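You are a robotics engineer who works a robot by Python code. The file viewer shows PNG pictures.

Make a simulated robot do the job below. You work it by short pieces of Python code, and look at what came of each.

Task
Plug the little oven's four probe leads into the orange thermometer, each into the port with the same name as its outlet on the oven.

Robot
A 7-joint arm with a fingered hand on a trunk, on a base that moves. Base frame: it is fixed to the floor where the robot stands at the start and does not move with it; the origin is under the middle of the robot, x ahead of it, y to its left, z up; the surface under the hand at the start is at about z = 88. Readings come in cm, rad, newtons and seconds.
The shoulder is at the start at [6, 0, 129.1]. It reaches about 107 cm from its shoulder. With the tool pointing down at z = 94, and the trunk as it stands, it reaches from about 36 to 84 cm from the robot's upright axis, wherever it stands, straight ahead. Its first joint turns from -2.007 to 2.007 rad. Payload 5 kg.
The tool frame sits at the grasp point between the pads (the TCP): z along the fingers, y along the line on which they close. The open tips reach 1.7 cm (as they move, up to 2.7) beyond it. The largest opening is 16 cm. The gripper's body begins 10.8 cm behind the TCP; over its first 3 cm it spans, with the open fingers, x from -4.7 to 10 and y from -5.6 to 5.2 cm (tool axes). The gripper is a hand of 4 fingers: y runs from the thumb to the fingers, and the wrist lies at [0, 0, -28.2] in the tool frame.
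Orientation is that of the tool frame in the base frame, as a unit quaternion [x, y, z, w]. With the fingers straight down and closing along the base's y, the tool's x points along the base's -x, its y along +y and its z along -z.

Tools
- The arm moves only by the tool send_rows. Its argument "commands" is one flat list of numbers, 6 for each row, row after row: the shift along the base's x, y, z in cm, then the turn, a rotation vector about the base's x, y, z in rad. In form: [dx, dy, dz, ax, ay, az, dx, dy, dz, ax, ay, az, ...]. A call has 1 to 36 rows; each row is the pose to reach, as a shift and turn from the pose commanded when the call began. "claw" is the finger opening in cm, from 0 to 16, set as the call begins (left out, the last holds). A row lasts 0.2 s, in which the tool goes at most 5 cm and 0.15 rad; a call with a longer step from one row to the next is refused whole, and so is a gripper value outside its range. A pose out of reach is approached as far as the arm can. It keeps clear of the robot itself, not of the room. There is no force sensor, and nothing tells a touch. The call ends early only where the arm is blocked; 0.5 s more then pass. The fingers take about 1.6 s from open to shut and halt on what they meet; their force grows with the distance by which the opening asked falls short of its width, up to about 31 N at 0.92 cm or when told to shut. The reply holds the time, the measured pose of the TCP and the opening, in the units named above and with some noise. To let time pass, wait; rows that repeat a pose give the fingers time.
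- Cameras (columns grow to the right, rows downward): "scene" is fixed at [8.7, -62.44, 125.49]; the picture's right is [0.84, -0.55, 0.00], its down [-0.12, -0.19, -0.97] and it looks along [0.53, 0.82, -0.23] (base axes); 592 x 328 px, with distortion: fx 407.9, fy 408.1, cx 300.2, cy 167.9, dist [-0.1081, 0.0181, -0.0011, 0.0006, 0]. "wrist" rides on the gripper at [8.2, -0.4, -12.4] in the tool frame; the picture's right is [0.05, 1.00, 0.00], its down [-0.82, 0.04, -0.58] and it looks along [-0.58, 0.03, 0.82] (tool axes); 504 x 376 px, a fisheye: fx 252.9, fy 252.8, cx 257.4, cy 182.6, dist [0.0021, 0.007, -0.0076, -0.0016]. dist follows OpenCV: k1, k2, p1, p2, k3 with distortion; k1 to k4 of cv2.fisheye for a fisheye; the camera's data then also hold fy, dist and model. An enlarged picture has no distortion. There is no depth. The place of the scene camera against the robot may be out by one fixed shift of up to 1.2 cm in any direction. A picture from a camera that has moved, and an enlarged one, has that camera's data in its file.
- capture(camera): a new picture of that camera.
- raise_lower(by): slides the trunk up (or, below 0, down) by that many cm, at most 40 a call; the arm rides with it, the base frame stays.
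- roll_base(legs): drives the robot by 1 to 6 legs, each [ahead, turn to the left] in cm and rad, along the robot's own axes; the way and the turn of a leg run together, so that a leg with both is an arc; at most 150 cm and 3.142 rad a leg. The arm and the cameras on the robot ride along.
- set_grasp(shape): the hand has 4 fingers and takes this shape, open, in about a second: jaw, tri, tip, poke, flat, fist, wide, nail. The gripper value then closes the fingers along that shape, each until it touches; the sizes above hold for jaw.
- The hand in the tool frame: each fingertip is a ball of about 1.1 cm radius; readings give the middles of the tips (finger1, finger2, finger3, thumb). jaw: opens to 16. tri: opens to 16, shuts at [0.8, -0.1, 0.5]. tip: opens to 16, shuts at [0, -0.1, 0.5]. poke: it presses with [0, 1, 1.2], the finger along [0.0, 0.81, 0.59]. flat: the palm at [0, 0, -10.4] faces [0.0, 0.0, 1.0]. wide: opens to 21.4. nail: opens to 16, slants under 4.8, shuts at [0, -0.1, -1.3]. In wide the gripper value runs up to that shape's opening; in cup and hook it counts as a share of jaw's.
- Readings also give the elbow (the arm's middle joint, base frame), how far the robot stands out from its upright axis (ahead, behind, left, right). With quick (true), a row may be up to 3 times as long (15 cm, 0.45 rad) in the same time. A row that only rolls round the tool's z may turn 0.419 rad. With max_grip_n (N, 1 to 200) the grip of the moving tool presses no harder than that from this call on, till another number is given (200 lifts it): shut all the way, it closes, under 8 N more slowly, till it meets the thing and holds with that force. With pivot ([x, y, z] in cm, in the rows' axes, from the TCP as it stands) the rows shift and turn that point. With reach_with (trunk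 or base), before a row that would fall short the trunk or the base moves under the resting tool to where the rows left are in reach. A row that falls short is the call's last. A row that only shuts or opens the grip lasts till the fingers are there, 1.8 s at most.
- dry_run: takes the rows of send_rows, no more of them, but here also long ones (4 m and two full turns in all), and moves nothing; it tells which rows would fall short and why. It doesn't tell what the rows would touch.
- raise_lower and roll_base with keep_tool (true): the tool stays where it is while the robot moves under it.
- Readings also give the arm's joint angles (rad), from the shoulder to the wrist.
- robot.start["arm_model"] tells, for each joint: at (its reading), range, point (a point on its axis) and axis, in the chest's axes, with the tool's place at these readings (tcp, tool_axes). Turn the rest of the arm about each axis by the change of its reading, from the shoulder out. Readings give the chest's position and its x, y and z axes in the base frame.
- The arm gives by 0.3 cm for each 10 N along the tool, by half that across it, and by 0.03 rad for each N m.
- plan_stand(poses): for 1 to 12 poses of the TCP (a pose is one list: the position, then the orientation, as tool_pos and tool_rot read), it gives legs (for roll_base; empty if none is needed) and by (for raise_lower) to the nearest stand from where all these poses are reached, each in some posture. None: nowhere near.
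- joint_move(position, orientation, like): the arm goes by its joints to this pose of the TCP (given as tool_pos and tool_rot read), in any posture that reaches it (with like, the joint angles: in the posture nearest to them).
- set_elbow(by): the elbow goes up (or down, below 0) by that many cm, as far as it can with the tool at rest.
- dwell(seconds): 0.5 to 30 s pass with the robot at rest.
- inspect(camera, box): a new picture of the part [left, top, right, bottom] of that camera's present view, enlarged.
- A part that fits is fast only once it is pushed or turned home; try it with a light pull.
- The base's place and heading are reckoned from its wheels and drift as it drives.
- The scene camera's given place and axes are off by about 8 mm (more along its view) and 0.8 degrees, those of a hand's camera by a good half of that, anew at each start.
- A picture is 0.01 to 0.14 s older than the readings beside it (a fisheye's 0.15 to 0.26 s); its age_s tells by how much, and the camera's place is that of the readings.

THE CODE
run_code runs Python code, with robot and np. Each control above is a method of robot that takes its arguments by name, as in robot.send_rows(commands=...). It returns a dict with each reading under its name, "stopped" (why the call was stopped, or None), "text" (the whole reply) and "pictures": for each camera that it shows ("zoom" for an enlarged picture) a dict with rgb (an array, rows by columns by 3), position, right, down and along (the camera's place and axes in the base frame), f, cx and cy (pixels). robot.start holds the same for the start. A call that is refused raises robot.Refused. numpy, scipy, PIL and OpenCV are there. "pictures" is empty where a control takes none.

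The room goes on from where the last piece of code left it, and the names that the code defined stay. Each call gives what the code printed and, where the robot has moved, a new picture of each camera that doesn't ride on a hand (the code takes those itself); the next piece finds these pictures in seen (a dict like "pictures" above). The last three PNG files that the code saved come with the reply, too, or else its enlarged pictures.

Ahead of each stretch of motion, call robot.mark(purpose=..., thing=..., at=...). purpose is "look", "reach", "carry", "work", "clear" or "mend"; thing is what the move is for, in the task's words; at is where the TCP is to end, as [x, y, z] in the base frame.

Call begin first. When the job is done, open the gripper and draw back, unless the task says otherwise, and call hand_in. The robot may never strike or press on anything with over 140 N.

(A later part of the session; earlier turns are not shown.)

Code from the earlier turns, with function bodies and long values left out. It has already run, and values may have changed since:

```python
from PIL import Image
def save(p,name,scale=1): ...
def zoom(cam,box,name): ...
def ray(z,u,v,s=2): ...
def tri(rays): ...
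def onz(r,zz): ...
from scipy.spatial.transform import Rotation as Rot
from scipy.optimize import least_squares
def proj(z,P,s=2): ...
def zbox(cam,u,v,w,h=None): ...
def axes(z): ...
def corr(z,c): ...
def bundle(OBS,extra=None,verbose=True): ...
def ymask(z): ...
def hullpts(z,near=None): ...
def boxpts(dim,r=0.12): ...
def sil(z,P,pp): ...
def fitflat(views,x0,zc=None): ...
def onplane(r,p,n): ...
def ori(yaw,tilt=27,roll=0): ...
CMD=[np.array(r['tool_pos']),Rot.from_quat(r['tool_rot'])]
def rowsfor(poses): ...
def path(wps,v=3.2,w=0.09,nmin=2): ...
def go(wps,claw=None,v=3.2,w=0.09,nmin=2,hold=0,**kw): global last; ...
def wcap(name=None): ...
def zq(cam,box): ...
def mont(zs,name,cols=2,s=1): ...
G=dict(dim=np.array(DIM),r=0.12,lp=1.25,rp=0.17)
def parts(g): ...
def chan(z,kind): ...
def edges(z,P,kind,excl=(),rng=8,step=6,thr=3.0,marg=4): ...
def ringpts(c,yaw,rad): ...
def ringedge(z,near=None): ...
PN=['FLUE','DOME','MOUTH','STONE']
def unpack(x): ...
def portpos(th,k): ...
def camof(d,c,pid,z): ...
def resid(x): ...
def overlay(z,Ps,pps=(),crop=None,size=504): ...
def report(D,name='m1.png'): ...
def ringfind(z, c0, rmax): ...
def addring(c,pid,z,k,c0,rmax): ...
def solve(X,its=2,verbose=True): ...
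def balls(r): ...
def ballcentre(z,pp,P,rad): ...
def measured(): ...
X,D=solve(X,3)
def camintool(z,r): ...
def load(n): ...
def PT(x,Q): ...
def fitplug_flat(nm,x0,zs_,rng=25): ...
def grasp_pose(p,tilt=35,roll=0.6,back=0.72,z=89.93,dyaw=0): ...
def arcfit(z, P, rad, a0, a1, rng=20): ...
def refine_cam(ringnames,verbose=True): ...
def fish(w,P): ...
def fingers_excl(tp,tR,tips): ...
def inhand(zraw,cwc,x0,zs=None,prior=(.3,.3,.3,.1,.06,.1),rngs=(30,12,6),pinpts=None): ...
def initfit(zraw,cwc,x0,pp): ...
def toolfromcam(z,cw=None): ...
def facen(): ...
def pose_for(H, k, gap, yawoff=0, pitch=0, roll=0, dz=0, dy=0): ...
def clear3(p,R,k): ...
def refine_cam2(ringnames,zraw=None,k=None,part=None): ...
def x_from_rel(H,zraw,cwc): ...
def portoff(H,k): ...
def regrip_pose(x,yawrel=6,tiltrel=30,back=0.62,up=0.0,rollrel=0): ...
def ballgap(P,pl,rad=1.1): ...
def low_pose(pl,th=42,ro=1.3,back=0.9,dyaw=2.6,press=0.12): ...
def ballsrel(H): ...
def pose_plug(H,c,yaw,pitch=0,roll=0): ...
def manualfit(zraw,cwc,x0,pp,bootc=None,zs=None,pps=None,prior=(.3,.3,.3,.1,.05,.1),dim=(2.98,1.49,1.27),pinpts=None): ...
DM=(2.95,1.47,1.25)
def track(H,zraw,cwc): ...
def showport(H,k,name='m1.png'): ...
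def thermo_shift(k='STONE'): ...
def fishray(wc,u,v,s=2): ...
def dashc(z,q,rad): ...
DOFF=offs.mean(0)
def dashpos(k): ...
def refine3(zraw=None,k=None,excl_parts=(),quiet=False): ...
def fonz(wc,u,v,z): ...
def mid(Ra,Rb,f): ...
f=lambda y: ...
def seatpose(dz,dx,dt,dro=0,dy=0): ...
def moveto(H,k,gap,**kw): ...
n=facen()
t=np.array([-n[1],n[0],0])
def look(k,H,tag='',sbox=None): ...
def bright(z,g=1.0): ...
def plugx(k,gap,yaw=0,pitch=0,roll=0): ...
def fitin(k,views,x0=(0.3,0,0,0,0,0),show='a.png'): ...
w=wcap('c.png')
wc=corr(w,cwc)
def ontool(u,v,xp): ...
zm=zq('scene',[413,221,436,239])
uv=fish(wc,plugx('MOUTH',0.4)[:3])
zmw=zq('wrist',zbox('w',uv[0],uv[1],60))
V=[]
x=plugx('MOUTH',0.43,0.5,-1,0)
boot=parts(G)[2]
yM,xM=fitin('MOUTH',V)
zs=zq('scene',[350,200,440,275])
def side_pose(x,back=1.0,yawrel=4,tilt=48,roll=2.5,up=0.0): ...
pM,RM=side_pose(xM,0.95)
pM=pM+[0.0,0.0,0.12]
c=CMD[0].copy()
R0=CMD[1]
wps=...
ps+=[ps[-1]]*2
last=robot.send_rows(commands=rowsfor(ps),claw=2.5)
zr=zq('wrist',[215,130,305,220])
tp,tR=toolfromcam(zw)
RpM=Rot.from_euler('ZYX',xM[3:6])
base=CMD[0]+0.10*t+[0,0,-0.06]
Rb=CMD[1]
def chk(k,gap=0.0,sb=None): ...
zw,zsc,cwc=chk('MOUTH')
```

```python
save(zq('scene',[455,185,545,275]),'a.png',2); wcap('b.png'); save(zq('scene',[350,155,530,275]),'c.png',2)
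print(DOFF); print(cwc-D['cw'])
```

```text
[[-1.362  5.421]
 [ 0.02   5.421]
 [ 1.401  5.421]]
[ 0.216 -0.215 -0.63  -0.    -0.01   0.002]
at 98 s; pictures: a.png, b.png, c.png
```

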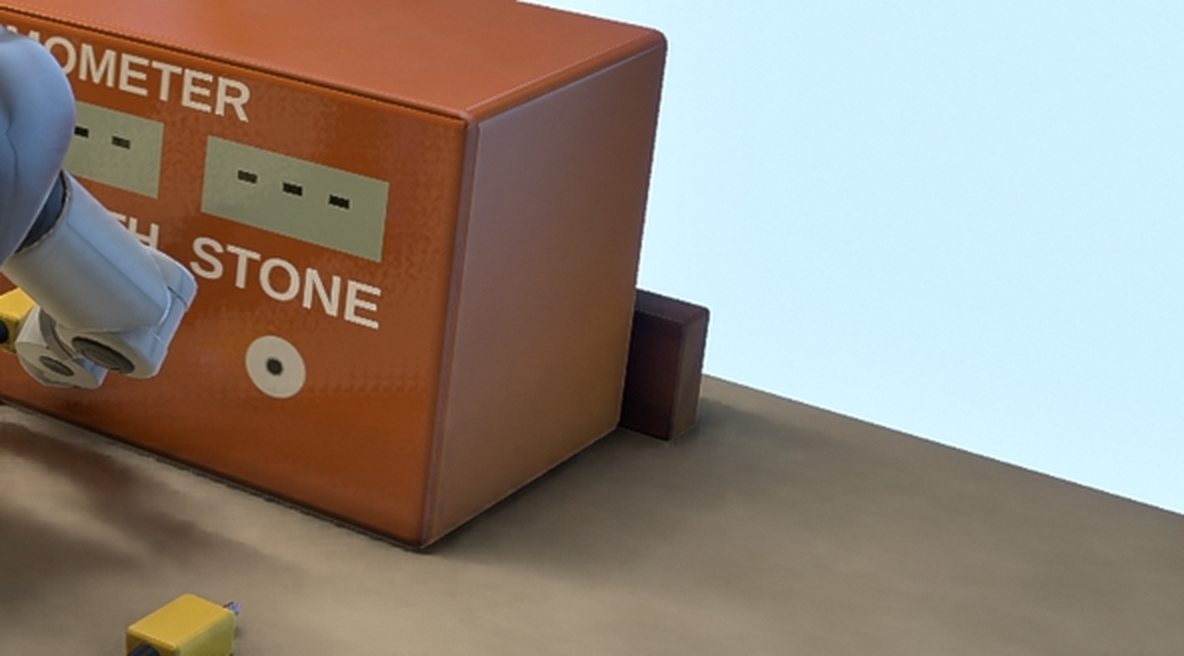

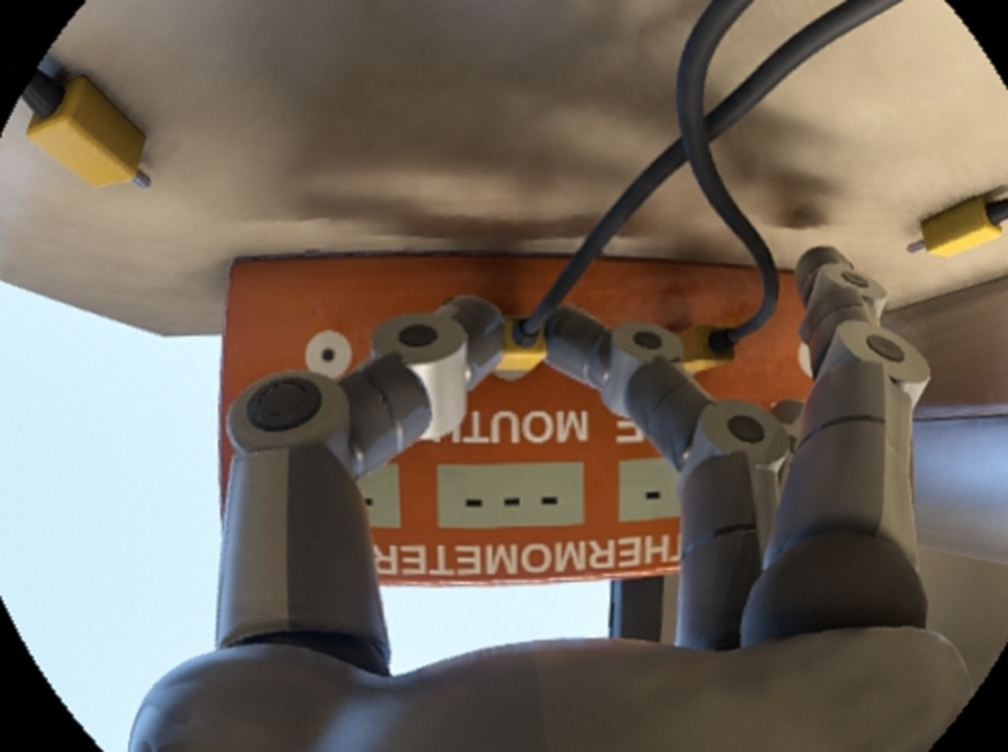

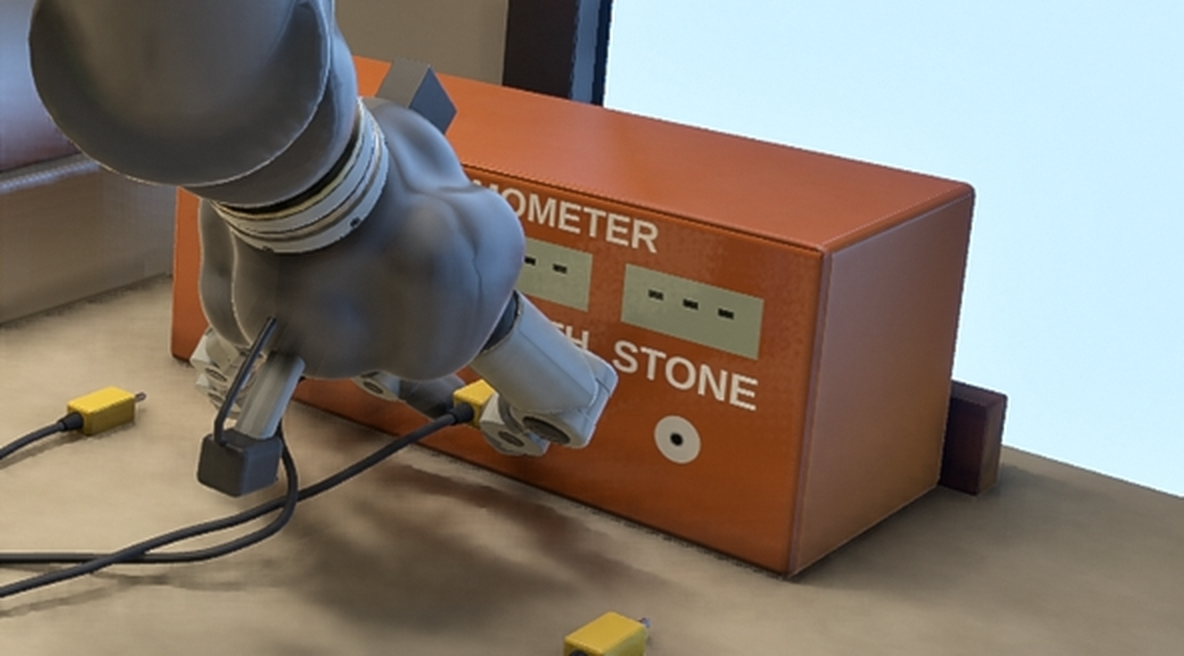

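```python
th0=D['th'].copy()
def setth(th):
    global n,t
    D['th']=np.array(th); n=facen(); t=np.array([-n[1],n[0],0])
def refit_box(cw_guess,th_guess):
    thA=D['th'].copy(); obs=[]
    # scene
    setth(th_guess); S=[];RS_=[]
    for kk in PN:
        P=dashpos(kk); full=corr(zq('scene',[350,180,500,263]),D['cs'])
        uv=proj(full,P).mean(0); u=350+uv[0]/1184*150; v=180+uv[1]/656*83
        z=corr(zq('scene',zbox('s',u,v,40,24)),D['cs']); q=proj(z,P); sp=np.linalg.norm(q[1]-q[0])
        for j,qi in enumerate(q):
            d=dashc(z,qi,sp*0.62)
            if d is not None and np.linalg.norm(d-qi)<sp*0.4: S.append((z,kk,j,d,sp))
        uv=proj(full,portpos(D['th'],kk))[0]; u=350+uv[0]/1184*150; v=180+uv[1]/656*83
        z=corr(zq('scene',zbox('s',u,v,40,24)),D['cs']); pp=edges(z,ringpts(portpos(D['th'],kk),D['th'][3],D['th'][5]),'w',rng=14,step=5,thr=4)
        if len(pp):
            c0=proj(z,portpos(D['th'],kk))[0]; dv=(pp-c0)/np.linalg.norm(pp-c0,axis=1)[:,None]; im=z['rgb'].astype(float)
            at=lambda q:im[np.clip((q[:,1]/2).astype(int),0,im.shape[0]-1),np.clip((q[:,0]/2).astype(int),0,im.shape[1]-1)]
            a,b=at(pp+8*dv),at(pp-8*dv); pp=pp[(a[:,0]>1.5*a[:,1])&(b[:,2]>0.65*b[:,0])]
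        if len(pp)>15: RS_.append((z,kk,pp))
    setth(thA); wc=corr(wcap(),cw_guess); W=[];RW=[]
    for kk in PN:
        P=dashpos(kk); uv=np.array([fish(wc,q) for q in P]); c=uv.mean(0); s=int(max(50,np.ptp(uv[:,0])*1.9))
        if not(c[0]-s/2<0 or c[0]+s/2>504 or c[1]-s/2<0 or c[1]+s/2>376):
            z=zq('wrist',zbox('w',c[0],c[1],s)); q=proj(corr(z,cw_guess),P); sp=np.linalg.norm(q[1]-q[0])
            for j,qi in enumerate(q):
                d=dashc(z,qi,sp*0.62)
                if d is not None and np.linalg.norm(d-qi)<sp*0.3: W.append((z,kk,j,d,sp))
        uv=fish(wc,portpos(D['th'],kk))
        if 25<uv[0]<479 and 25<uv[1]<351:
            z=zq('wrist',zbox('w',uv[0],uv[1],50)); zc=corr(z,cw_guess); pp=edges(zc,ringpts(portpos(D['th'],kk),D['th'][3],D['th'][5]),'w',rng=10,step=5,thr=4)
            if len(pp):
                c0=proj(zc,portpos(D['th'],kk))[0]; dv=(pp-c0)/np.linalg.norm(pp-c0,axis=1)[:,None]; im=z['rgb'].astype(float)
                at=lambda q:im[np.clip((q[:,1]/2).astype(int),0,im.shape[0]-1),np.clip((q[:,0]/2).astype(int),0,im.shape[1]-1)]
                a,b=at(pp+7*dv),at(pp-7*dv); pp=pp[(a[:,0]>1.5*a[:,1])&(b[:,2]>0.65*b[:,0])]
            if len(pp)>=12: RW.append((z,kk,pp))
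    def f(y):
        th=thA.copy(); th[[0,1,3]]+=y[:3]; setth(th); cw=D['cw']+y[3:]
        r=[y[3:]/np.array([.1]*3+[.002]*3)]
        for z,kk,j,d,sp in S: r.append((proj(z,dashpos(kk)[j])[0]-d)/(sp*0.01))
        for z,kk,pp in RS_: r.append(sil(z,ringpts(portpos(th,kk),th[3],th[5]),pp)/np.sqrt(len(pp)/8))
        for z,kk,j,d,sp in W: r.append((proj(corr(z,cw),dashpos(kk)[j])[0]-d)/(sp*0.008))
        for z,kk,pp in RW: r.append(sil(corr(z,cw),ringpts(portpos(th,kk),th[3],th[5]),pp)/np.sqrt(len(pp)/8))
        return np.concatenate(r)
    y0=np.r_[(np.array(th_guess)-thA)[[0,1,3]],np.zeros(6)]
    s=least_squares(f,least_squares(f,y0,loss='soft_l1').x,loss='cauchy',f_scale=2); r=f(s.x)
    print('box change',s.x[:2],np.degrees(s.x[2]),'cam',s.x[3:],len(S),[(k,len(p)) for _,k,p in RS_],len(W),[(k,len(p)) for _,k,p in RW],'res',np.abs(r).mean()); print(r[6:6+2*len(S)].round(1))
    return D['cw']+s.x[3:]
g=th0.copy(); g[:3]+=0.58*n
cwc=refit_box(cwc,g); print(D['th'],np.degrees(D['th'][3]))
zw,zsc,cwc=chk('MOUTH',0.4); save(zw,'c.png',2)
```

```text
box change [0.592 0.076] 0.5627958965160753 cam [-0.026 -0.153 -0.007 -0.001 -0.     0.001] 5 [('STONE', 143)] 4 [('FLUE', 68), ('DOME', 12), ('MOUTH', 64), ('STONE', 199)] res 0.20893426700985682
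[ 0.  -0.2 -3.3 -1.3 -0.3  0.5 -0.1  0.4  0.4  0.4]
[76.059 -7.407 92.133  0.122  6.821  0.909] 7.016076180387465
vs cmd along,left,up [-0.49  -0.151 -0.043] pinch from face 2.912503105126251 clear3 0.8055070356741791
at 98 s; pictures: a.png, b.png, c.png
```

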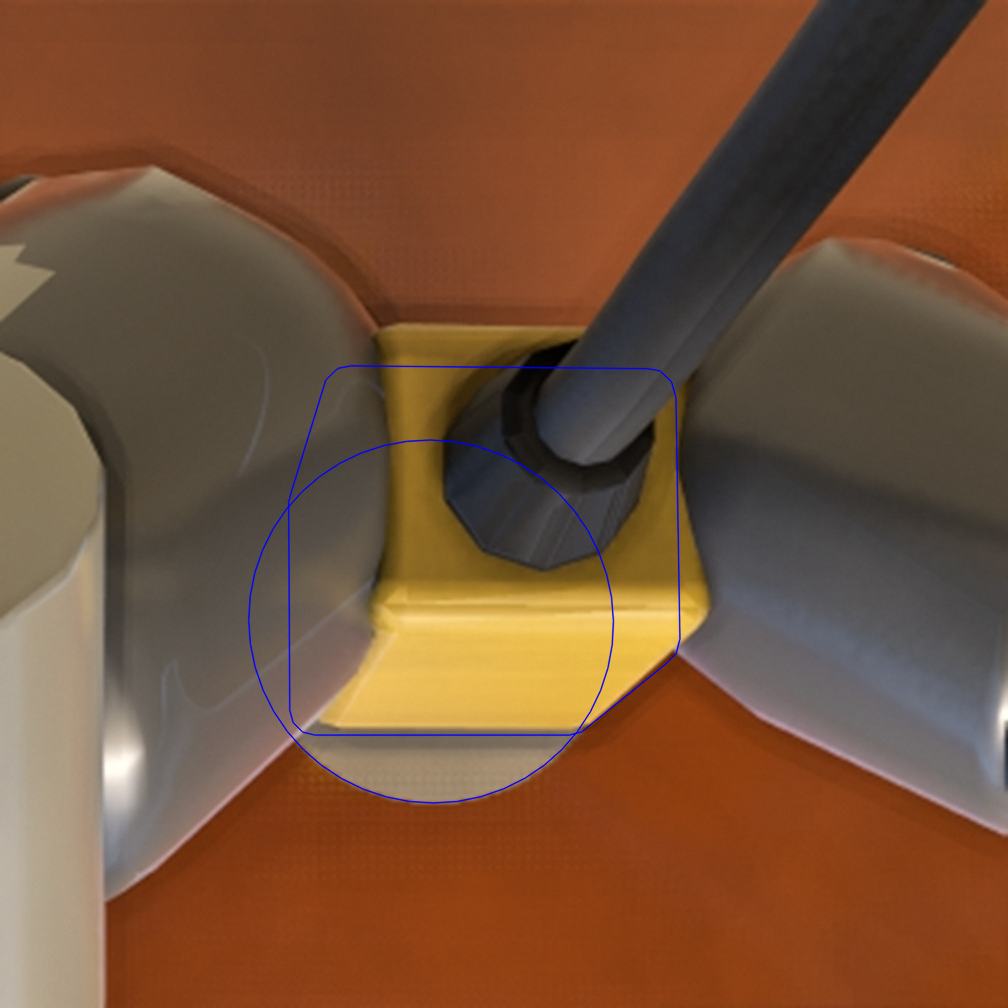

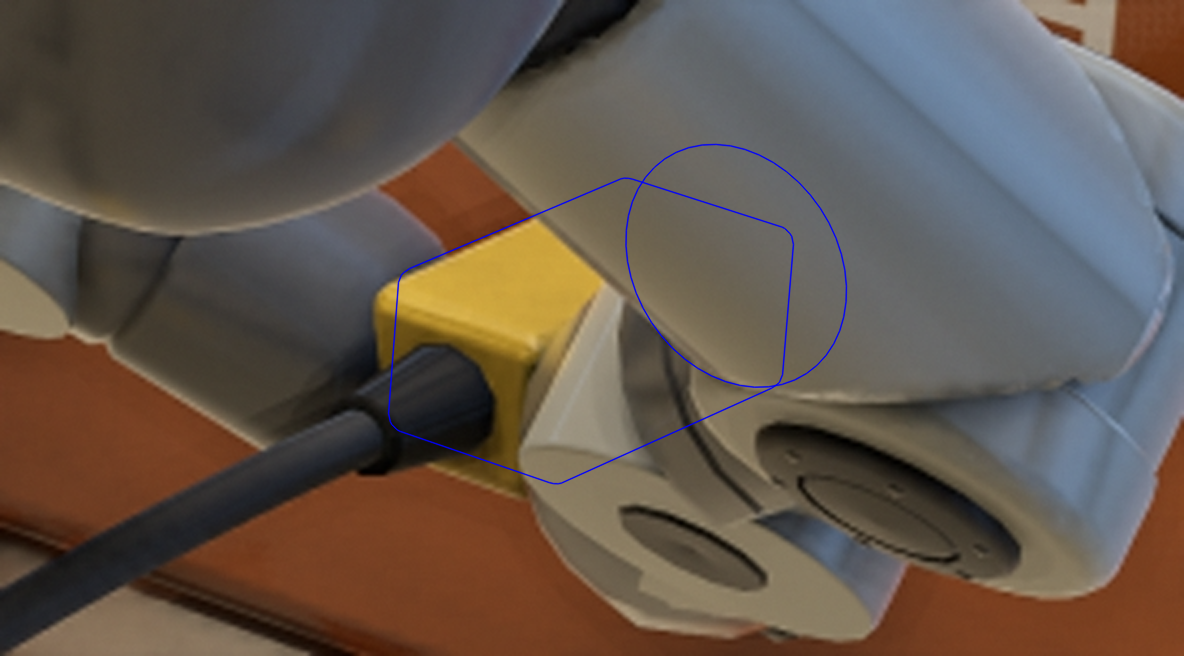

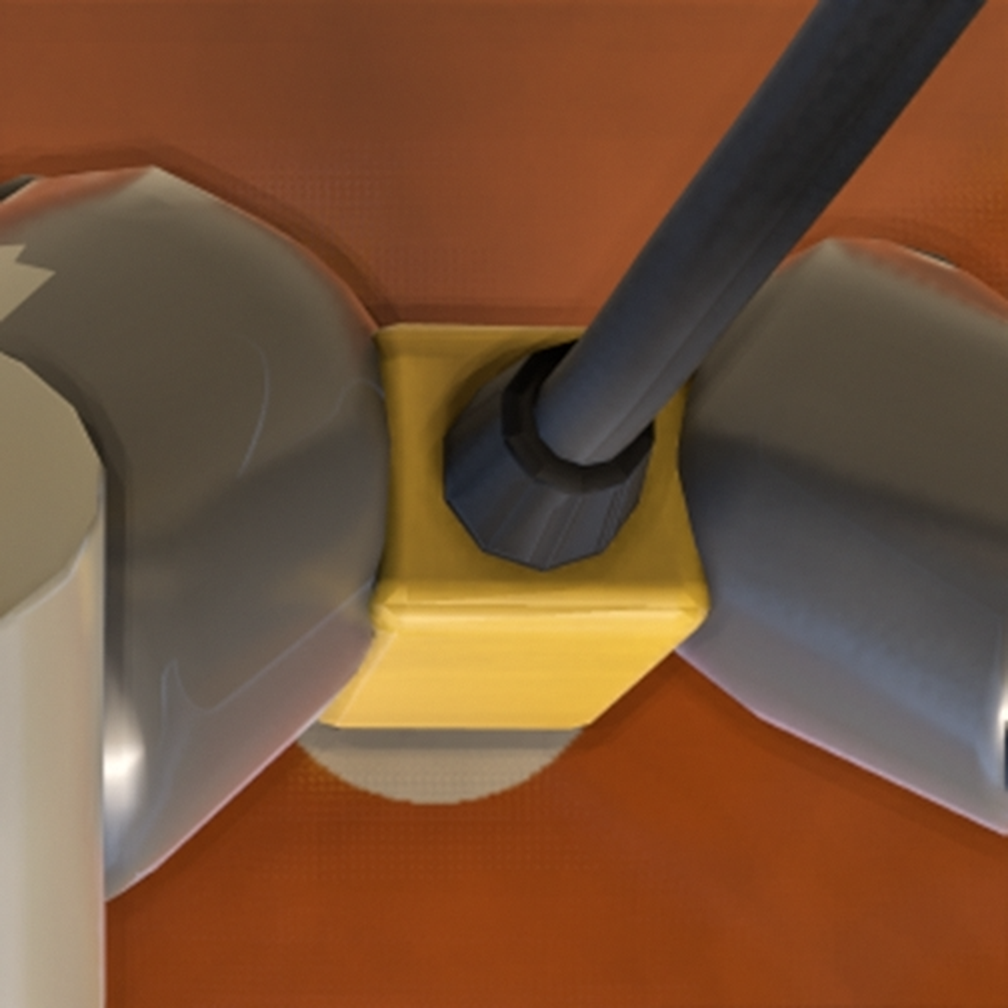

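```python
b2=CMD[0]+[0,0,0.17]-0.15*t
go([(b2+0.12*n,Rb),(b2+0.65*n+[0,0,-0.03],Rb)],v=0.2,hold=2)
zw,zsc,cwc=chk('MOUTH',0.0); thermo_shift()
```

```text
8 rows t 99.9 stopped None pos [73.8, -11.08, 92.42] err [-0.584 -0.039  0.01 ] roterr deg [ 0.324  0.078 -0.154] open 1.17 tips [[3.04, 9.83, 0.39], [-0.02, 1.61, 0.46], [-3.02, 10.67, -0.1], [0.0, -1.74, 0.32]]
vs cmd along,left,up [-0.672 -0.082 -0.163] pinch from face 2.4460908027829604 clear3 0.32737990808129425
thermometer ring moved (px, 48 px/cm) [ 20.308 -10.816]
at 100 s; pictures: scene, a.png, b.png
```

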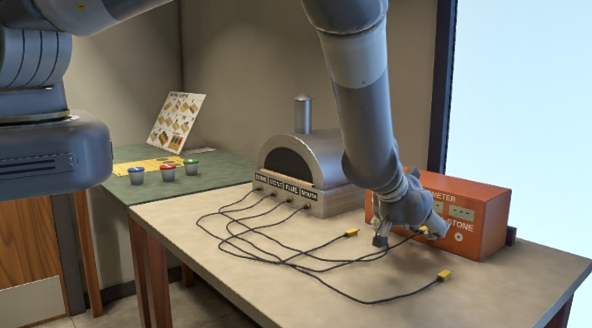

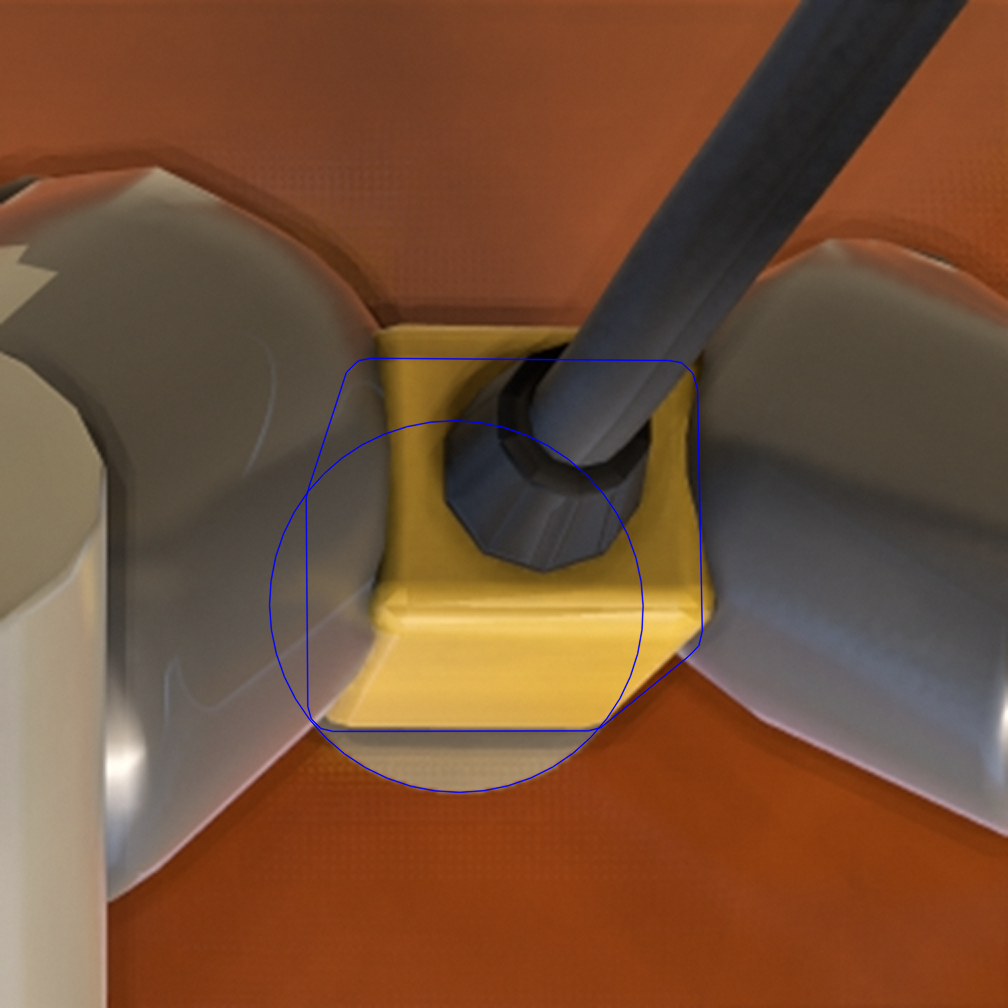

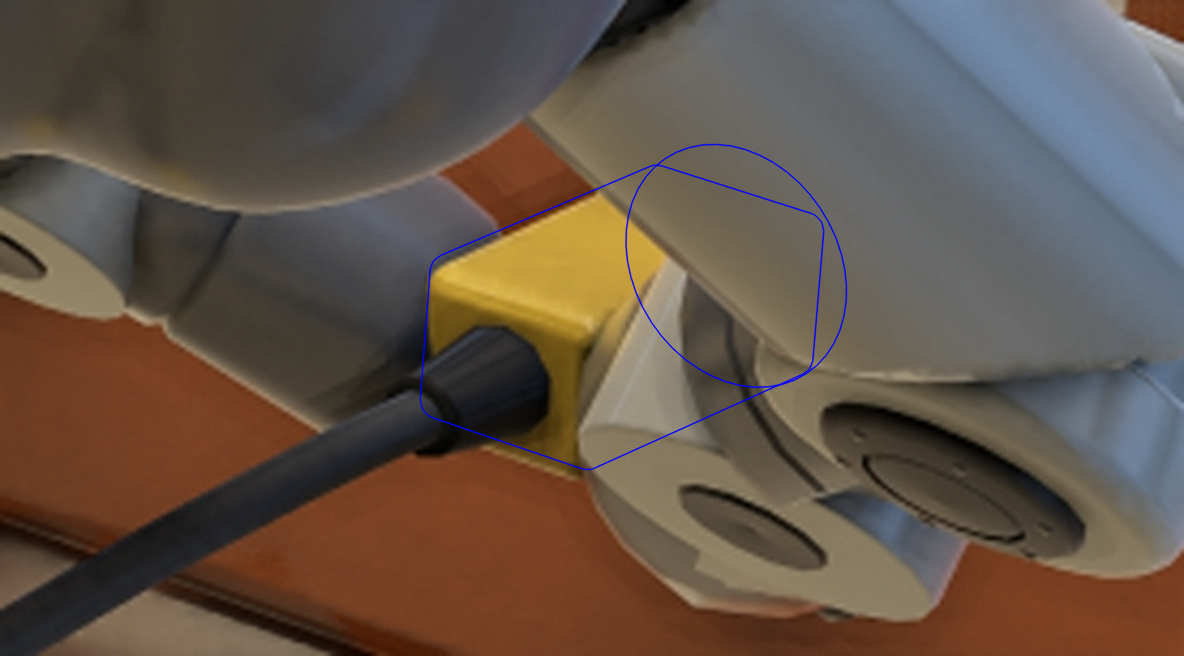

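```python
g=D['th'].copy(); g[:3]+=0.02*n; g[3]=0.114
cwc=refit_box(cwc,g); print(D['th'],np.degrees(D['th'][3]))
zw,zsc,cwc=chk('MOUTH',0.0)
y,xM=fitin('MOUTH',[(zw,[(400,324),(480,325),(560,326),(714,610),(690,640),(640,688),(600,722),(560,727),(450,727),(350,727),(378,332)],3),
 (zsc,[(431,280),(428,335),(445,263),(540,222),(590,200),(500,452),(560,473)],4)],x0=(0,0,0,0,0,0),show='c.png')
```

```text
box change [0.093 0.008] 0.256481214551007 cam [ 0.029 -0.149 -0.128 -0.001 -0.    -0.   ] 4 [('STONE', 86)] 4 [('FLUE', 32), ('DOME', 21), ('MOUTH', 13), ('STONE', 207)] res 0.2076422356288467
[-0.4 -0.1 -0.3  0.5 -0.3  0.3  0.2  0.4]
[76.152 -7.399 92.133  0.127  6.821  0.909] 7.272557394938471
vs cmd along,left,up [-0.565 -0.094 -0.163] pinch from face 2.44757460656958 clear3 0.3270553748504348
MOUTH gap,yaw,pitch,roll,dy,dz [-0.05 -2.21 -2.98 -0.19 -0.   -0.01] +- [0.05 0.59 0.32 0.89 0.02 0.01] res 0.37
at 100 s; pictures: a.png, b.png, c.png
```

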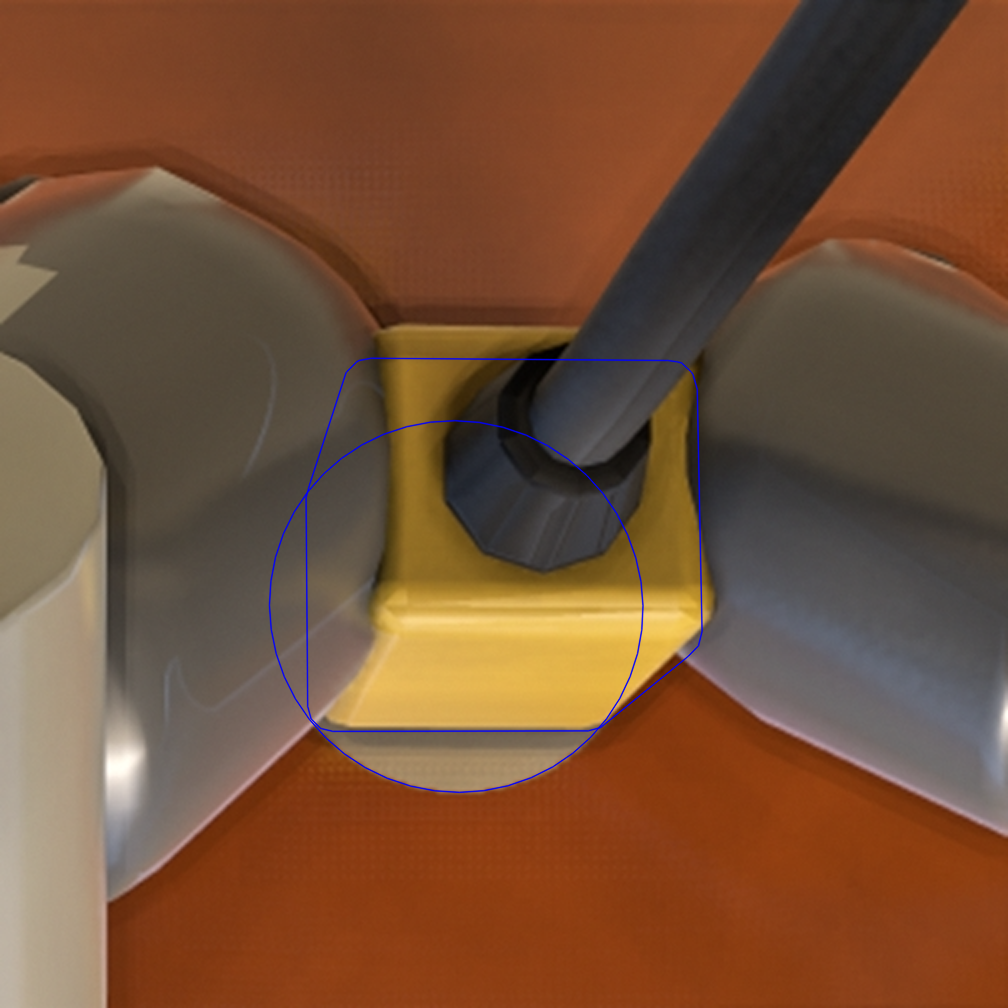

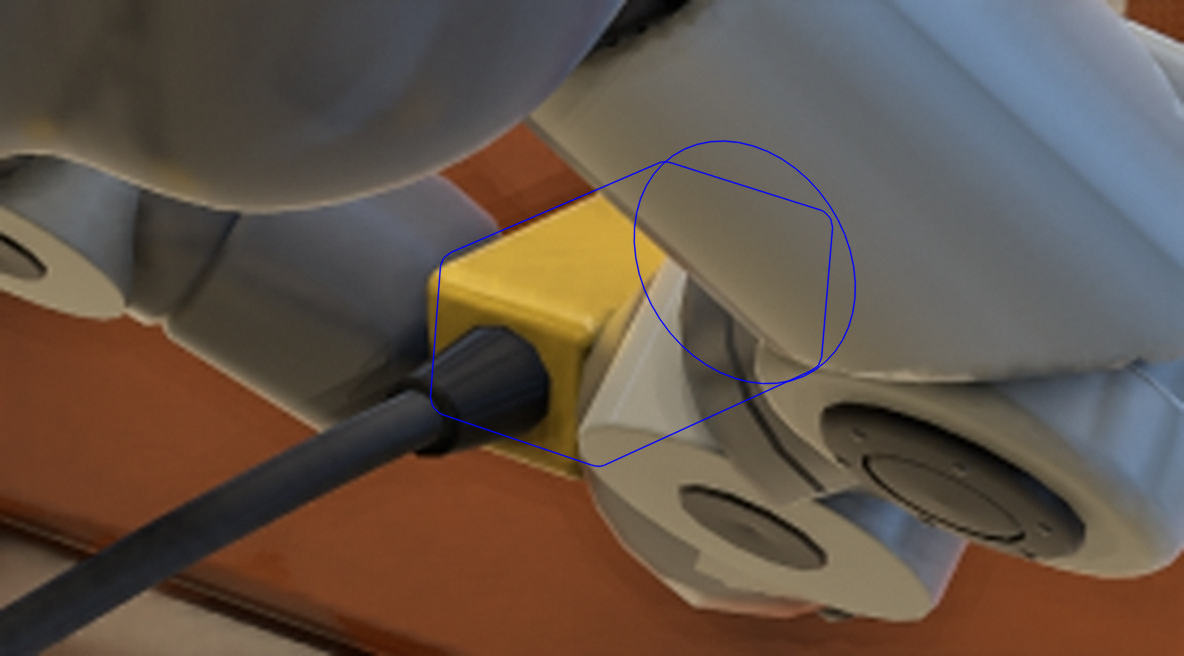

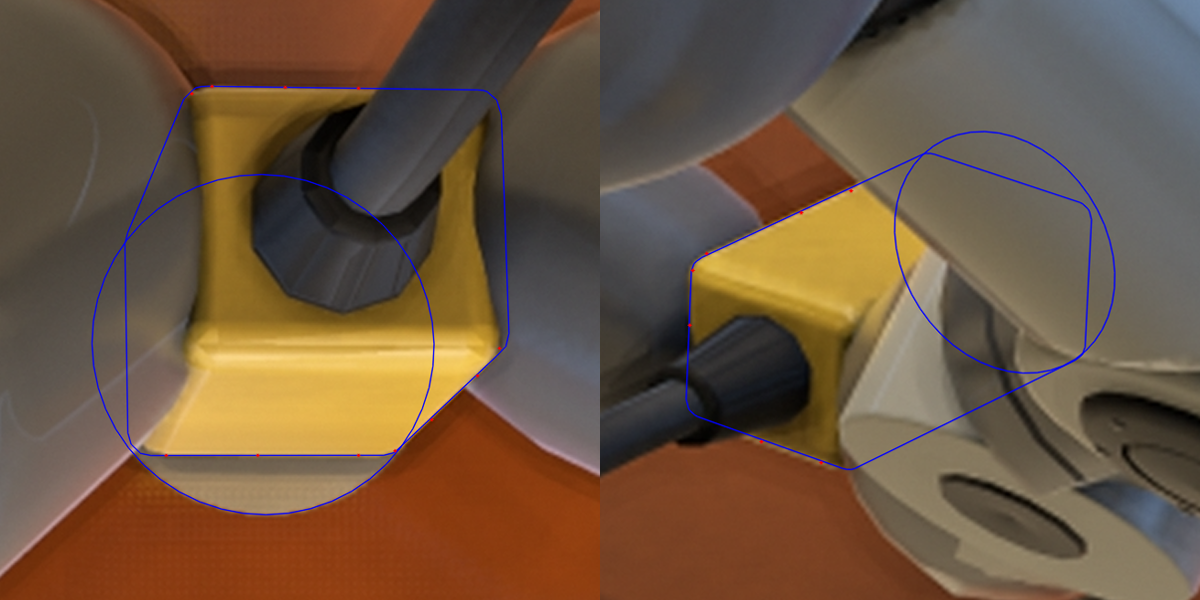

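```python
neutral=CMD[0]-0.55*n+[0,0,0.2]-0.06*t
go([(neutral,Rb)],v=0.4)
robot.mark(purpose='work',thing='MOUTH plug (light pull to check)',at=[float(v) for v in neutral-0.42*n])
go([(neutral-0.05*n,Rb),(neutral-0.42*n+[0,0,0.08],Rb)],v=0.2,claw=1.0,max_grip_n=4,hold=2)
zw,zsc,cwc=chk('MOUTH',0.0); thermo_shift(); w=wcap('c.png')
```

```text
2 rows t 100.5 stopped None pos [73.75, -11.05, 92.44] err [-0.096  0.12  -0.17 ] roterr deg [ 0.2   -0.092  0.161] open 1.17 tips [[3.04, 9.83, 0.39], [-0.02, 1.61, 0.46], [-3.02, 10.67, -0.1], [0.0, -1.74, 0.32]]
6 rows t 102.2 stopped None pos [73.64, -11.17, 92.64] err [ 0.211  0.053 -0.05 ] roterr deg [ 0.139 -0.194 -0.251] open 0.97 tips [[3.02, 10.25, 0.12], [0.0, 1.56, 0.55], [-2.96, 10.8, -0.2], [0.03, -1.79, 0.49]]
vs cmd along,left,up [ 0.148 -0.044 -0.179] pinch from face 2.7031346374437493 clear3 0.6975862923172791
thermometer ring moved (px, 48 px/cm) [ 20.283 -10.834]
at 102 s; pictures: scene, a.png, b.png, c.png
```

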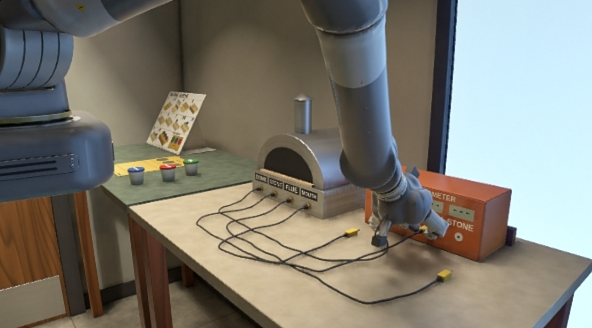

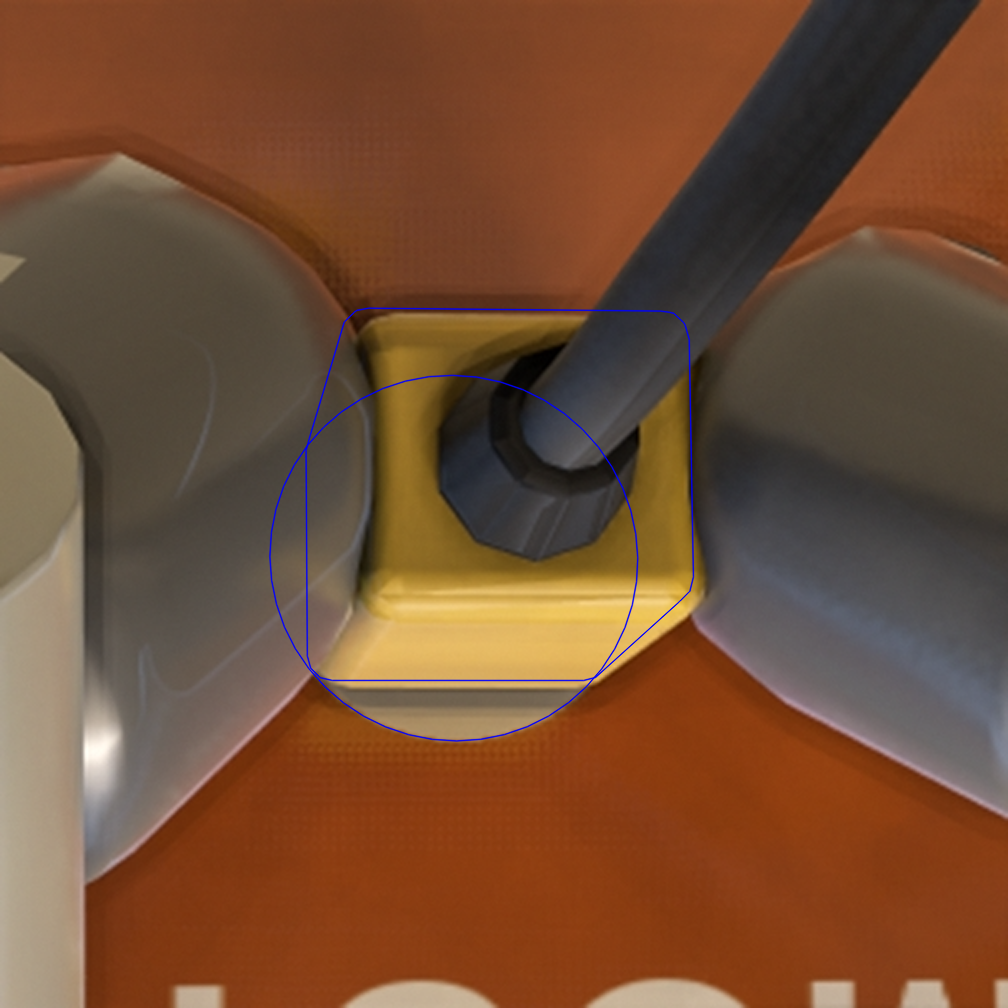

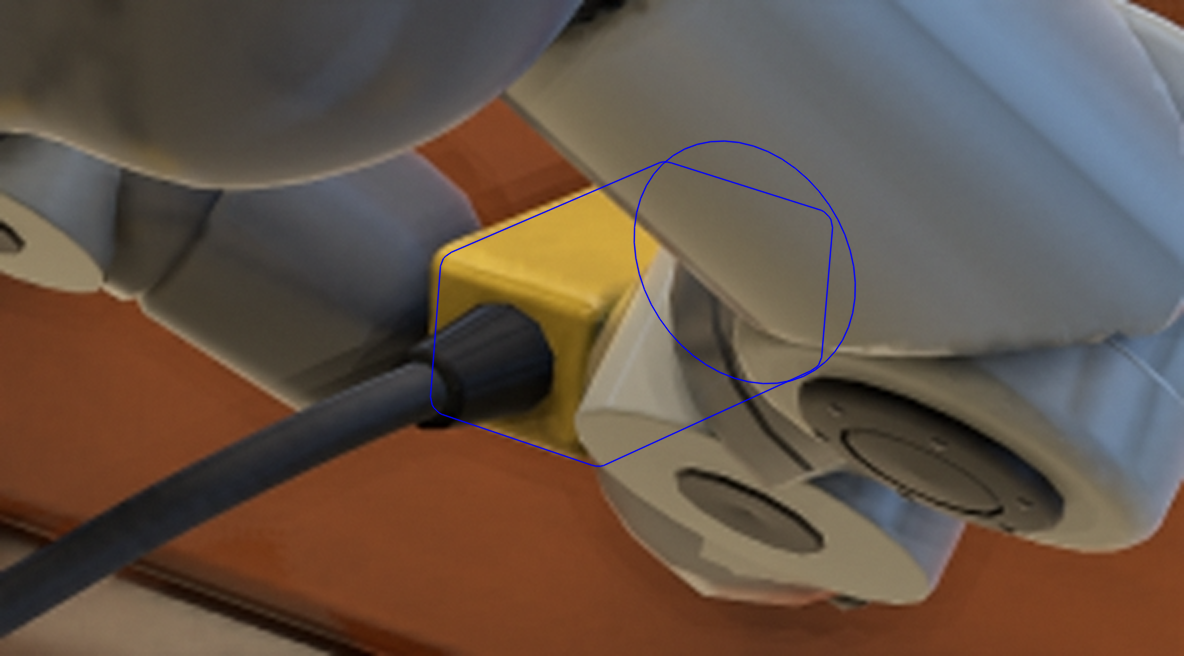

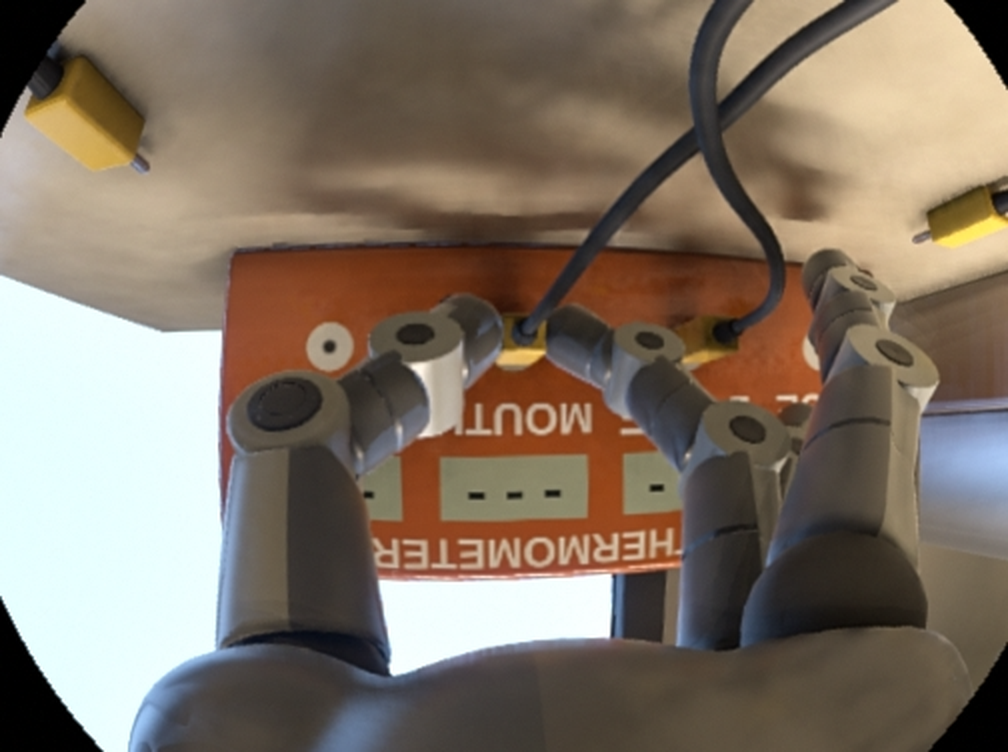

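```python
zs=zq('scene',[338,222,368,244]); wc=corr(w,cwc)
uv=np.array([965,216])/2; zr=zq('wrist',[int(uv[0]-35),int(uv[1]-28),504,int(uv[1]+28)])
x,ims=fitplug_flat('STONE',[66.7,3.3,0.25],[(corr(zs,D['cs']),[])],rng=40)
x2,ims2=fitplug_flat('STONE',x,[(corr(zs,D['cs']),[]),(corr(zr,cwc),[])],rng=25)
mont(ims+ims2,'a.png',cols=3)
zo=zq('scene',[240,150,400,270]); save(zo,'b.png',2); zo2=zq('scene',[185,175,470,328]); save(zo2,'c.png',2)
```

```text
STONE [66.362  3.032  0.131] yaw deg 7.488566293304926 0.6995399001520092 [112]
STONE [66.404  3.088  0.131] yaw deg 7.502436733909355 1.716471710436039 [130, 209]
at 102 s; pictures: a.png, b.png, c.png
```

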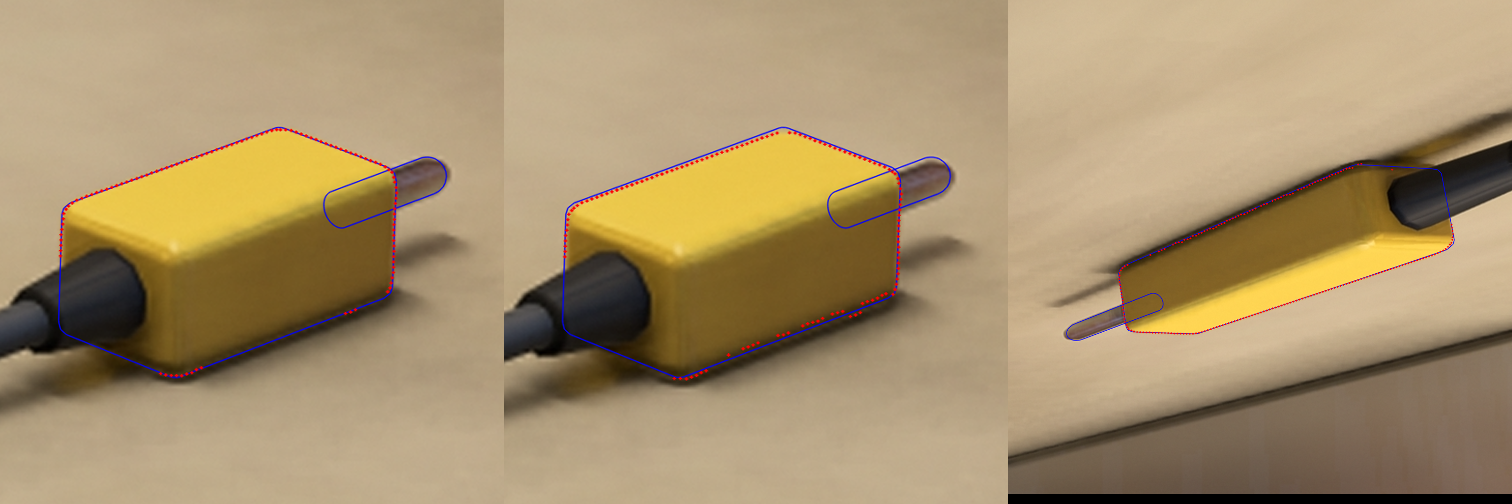

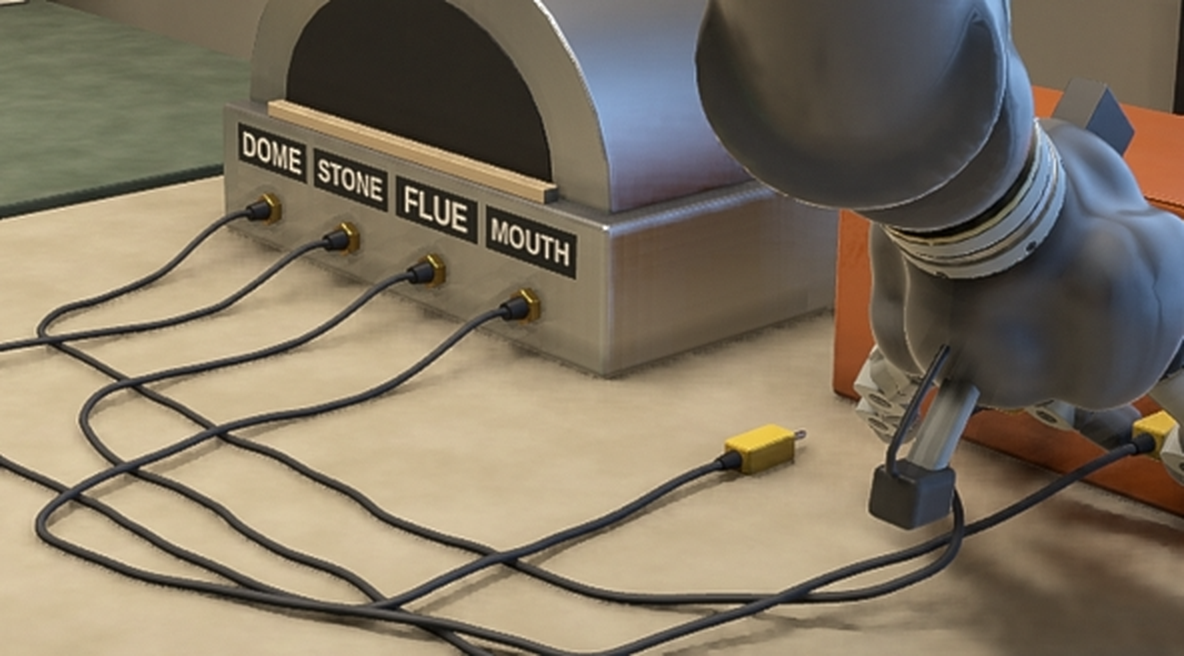

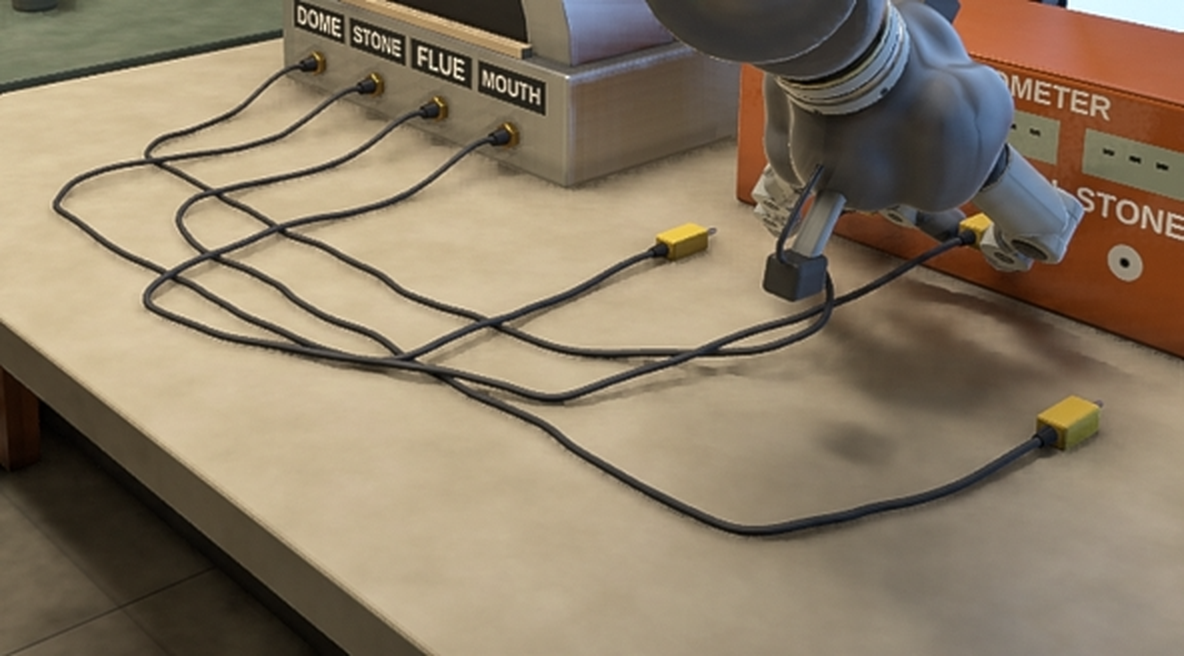

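```python
D['pl']['STONE']=np.array([66.38,3.06,0.131])
zoc=corr(zo,D['cs'])
cor=onz(ray(zoc,609,376),87.98); lft=onz(ray(zoc,224,228),87.98); sd=onz(ray(zoc,833,311),87.98); print(cor,lft,sd)
zc=corr(zq('scene',[300,185,345,228]),D['cs']); save(zc,'a.png',2)
fd=(lft-cor)/np.linalg.norm(lft-cor); fn=np.array([fd[1],-fd[0],0]); print('front dir',fd,'normal',fn,np.degrees(np.arctan2(fn[1],fn[0])))
def onplane(r,p0,nn): o,d=r; return o+d*((p0-o)@nn)/(d@nn)
print('top corner',onplane(ray(zoc,610,222),cor,fn),'MOUTH outlet',onplane(ray(zoc,528,303),cor,fn),'sill end',onplane(ray(zoc,556,190),cor,fn))
def ovengap(P):
    q=P-cor; a=q@fn; b=q@fd
    return np.hypot(max(-a,0),max(-b,0))
for th,ro,dy in [(36,0.6,2.6),(42,1.3,2.6),(42,1.3,3.5),(40,1.2,3.5)]:
    c,R=low_pose(D['pl']['STONE'],th,ro,dyaw=dy); print(th,ro,dy,c)
    for f in ([-3,12.6,-1.5],[-3,12.19,-1.33],[-3,11.5,-0.75],[-3,10.9,-0.4],[-3,10.2,0.15]):
        P=c+[0,0,0.2]+R.apply(f); print('   ',P.round(2),round(ovengap(P)-1.1,2))
    print('  f1',c+[0,0,0.2]+R.apply([3,12.48,-1.51]),c+[0,0,0.2]+R.apply([3,11.2,-0.5]))
```

```text
[67.352 14.968 87.98 ] [63.216 46.317 87.98 ] [82.582 16.22  87.98 ]
front dir [-0.131  0.991  0.   ] normal [0.991 0.131 0.   ] 7.514139984373917
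top corner [67.337 15.078 95.493] MOUTH outlet [66.609 20.599 90.124] sill end [66.857 18.717 96.239]
36 0.6 2.6 [65.138  3.028 89.72 ]
    [64.45 15.67 93.03] 1.68
    [64.62 15.29 92.89] 1.56
    [65.08 14.67 92.41] 1.19
    [65.39 14.12 92.12] 1.04
    [65.83 13.49 91.67] 1.02
  f1 [59.684 14.737 89.509] [60.492 13.59  88.679]
42 1.3 2.6 [65.094  3.015 89.672]
    [64.1  15.56 93.28] 2.04
    [64.29 15.18 93.14] 1.91
    [64.79 14.58 92.7 ] 1.49
    [65.12 14.04 92.42] 1.32
    [65.61 13.42 92.  ] 1.23
  f1 [59.712 14.75  89.27 ] [60.599 13.625 88.491]
42 1.3 3.5 [65.093  3.009 89.672]
    [63.9  15.54 93.28] 2.24
    [64.09 15.16 93.14] 2.1
    [64.61 14.57 92.7 ] 1.68
    [64.95 14.03 92.42] 1.48
    [65.44 13.42 92.  ] 1.36
  f1 [59.527 14.657 89.27 ] [60.432 13.547 88.491]
40 1.2 3.5 [65.107  3.012 89.696]
    [64.02 15.57 93.24] 2.12
    [64.21 15.19 93.1 ] 1.99
    [64.71 14.59 92.64] 1.57
    [65.04 14.05 92.36] 1.39
    [65.52 13.44 91.92] 1.29
  f1 [59.514 14.652 89.386] [60.392 13.535 88.586]
at 102 s; pictures: a.png
```

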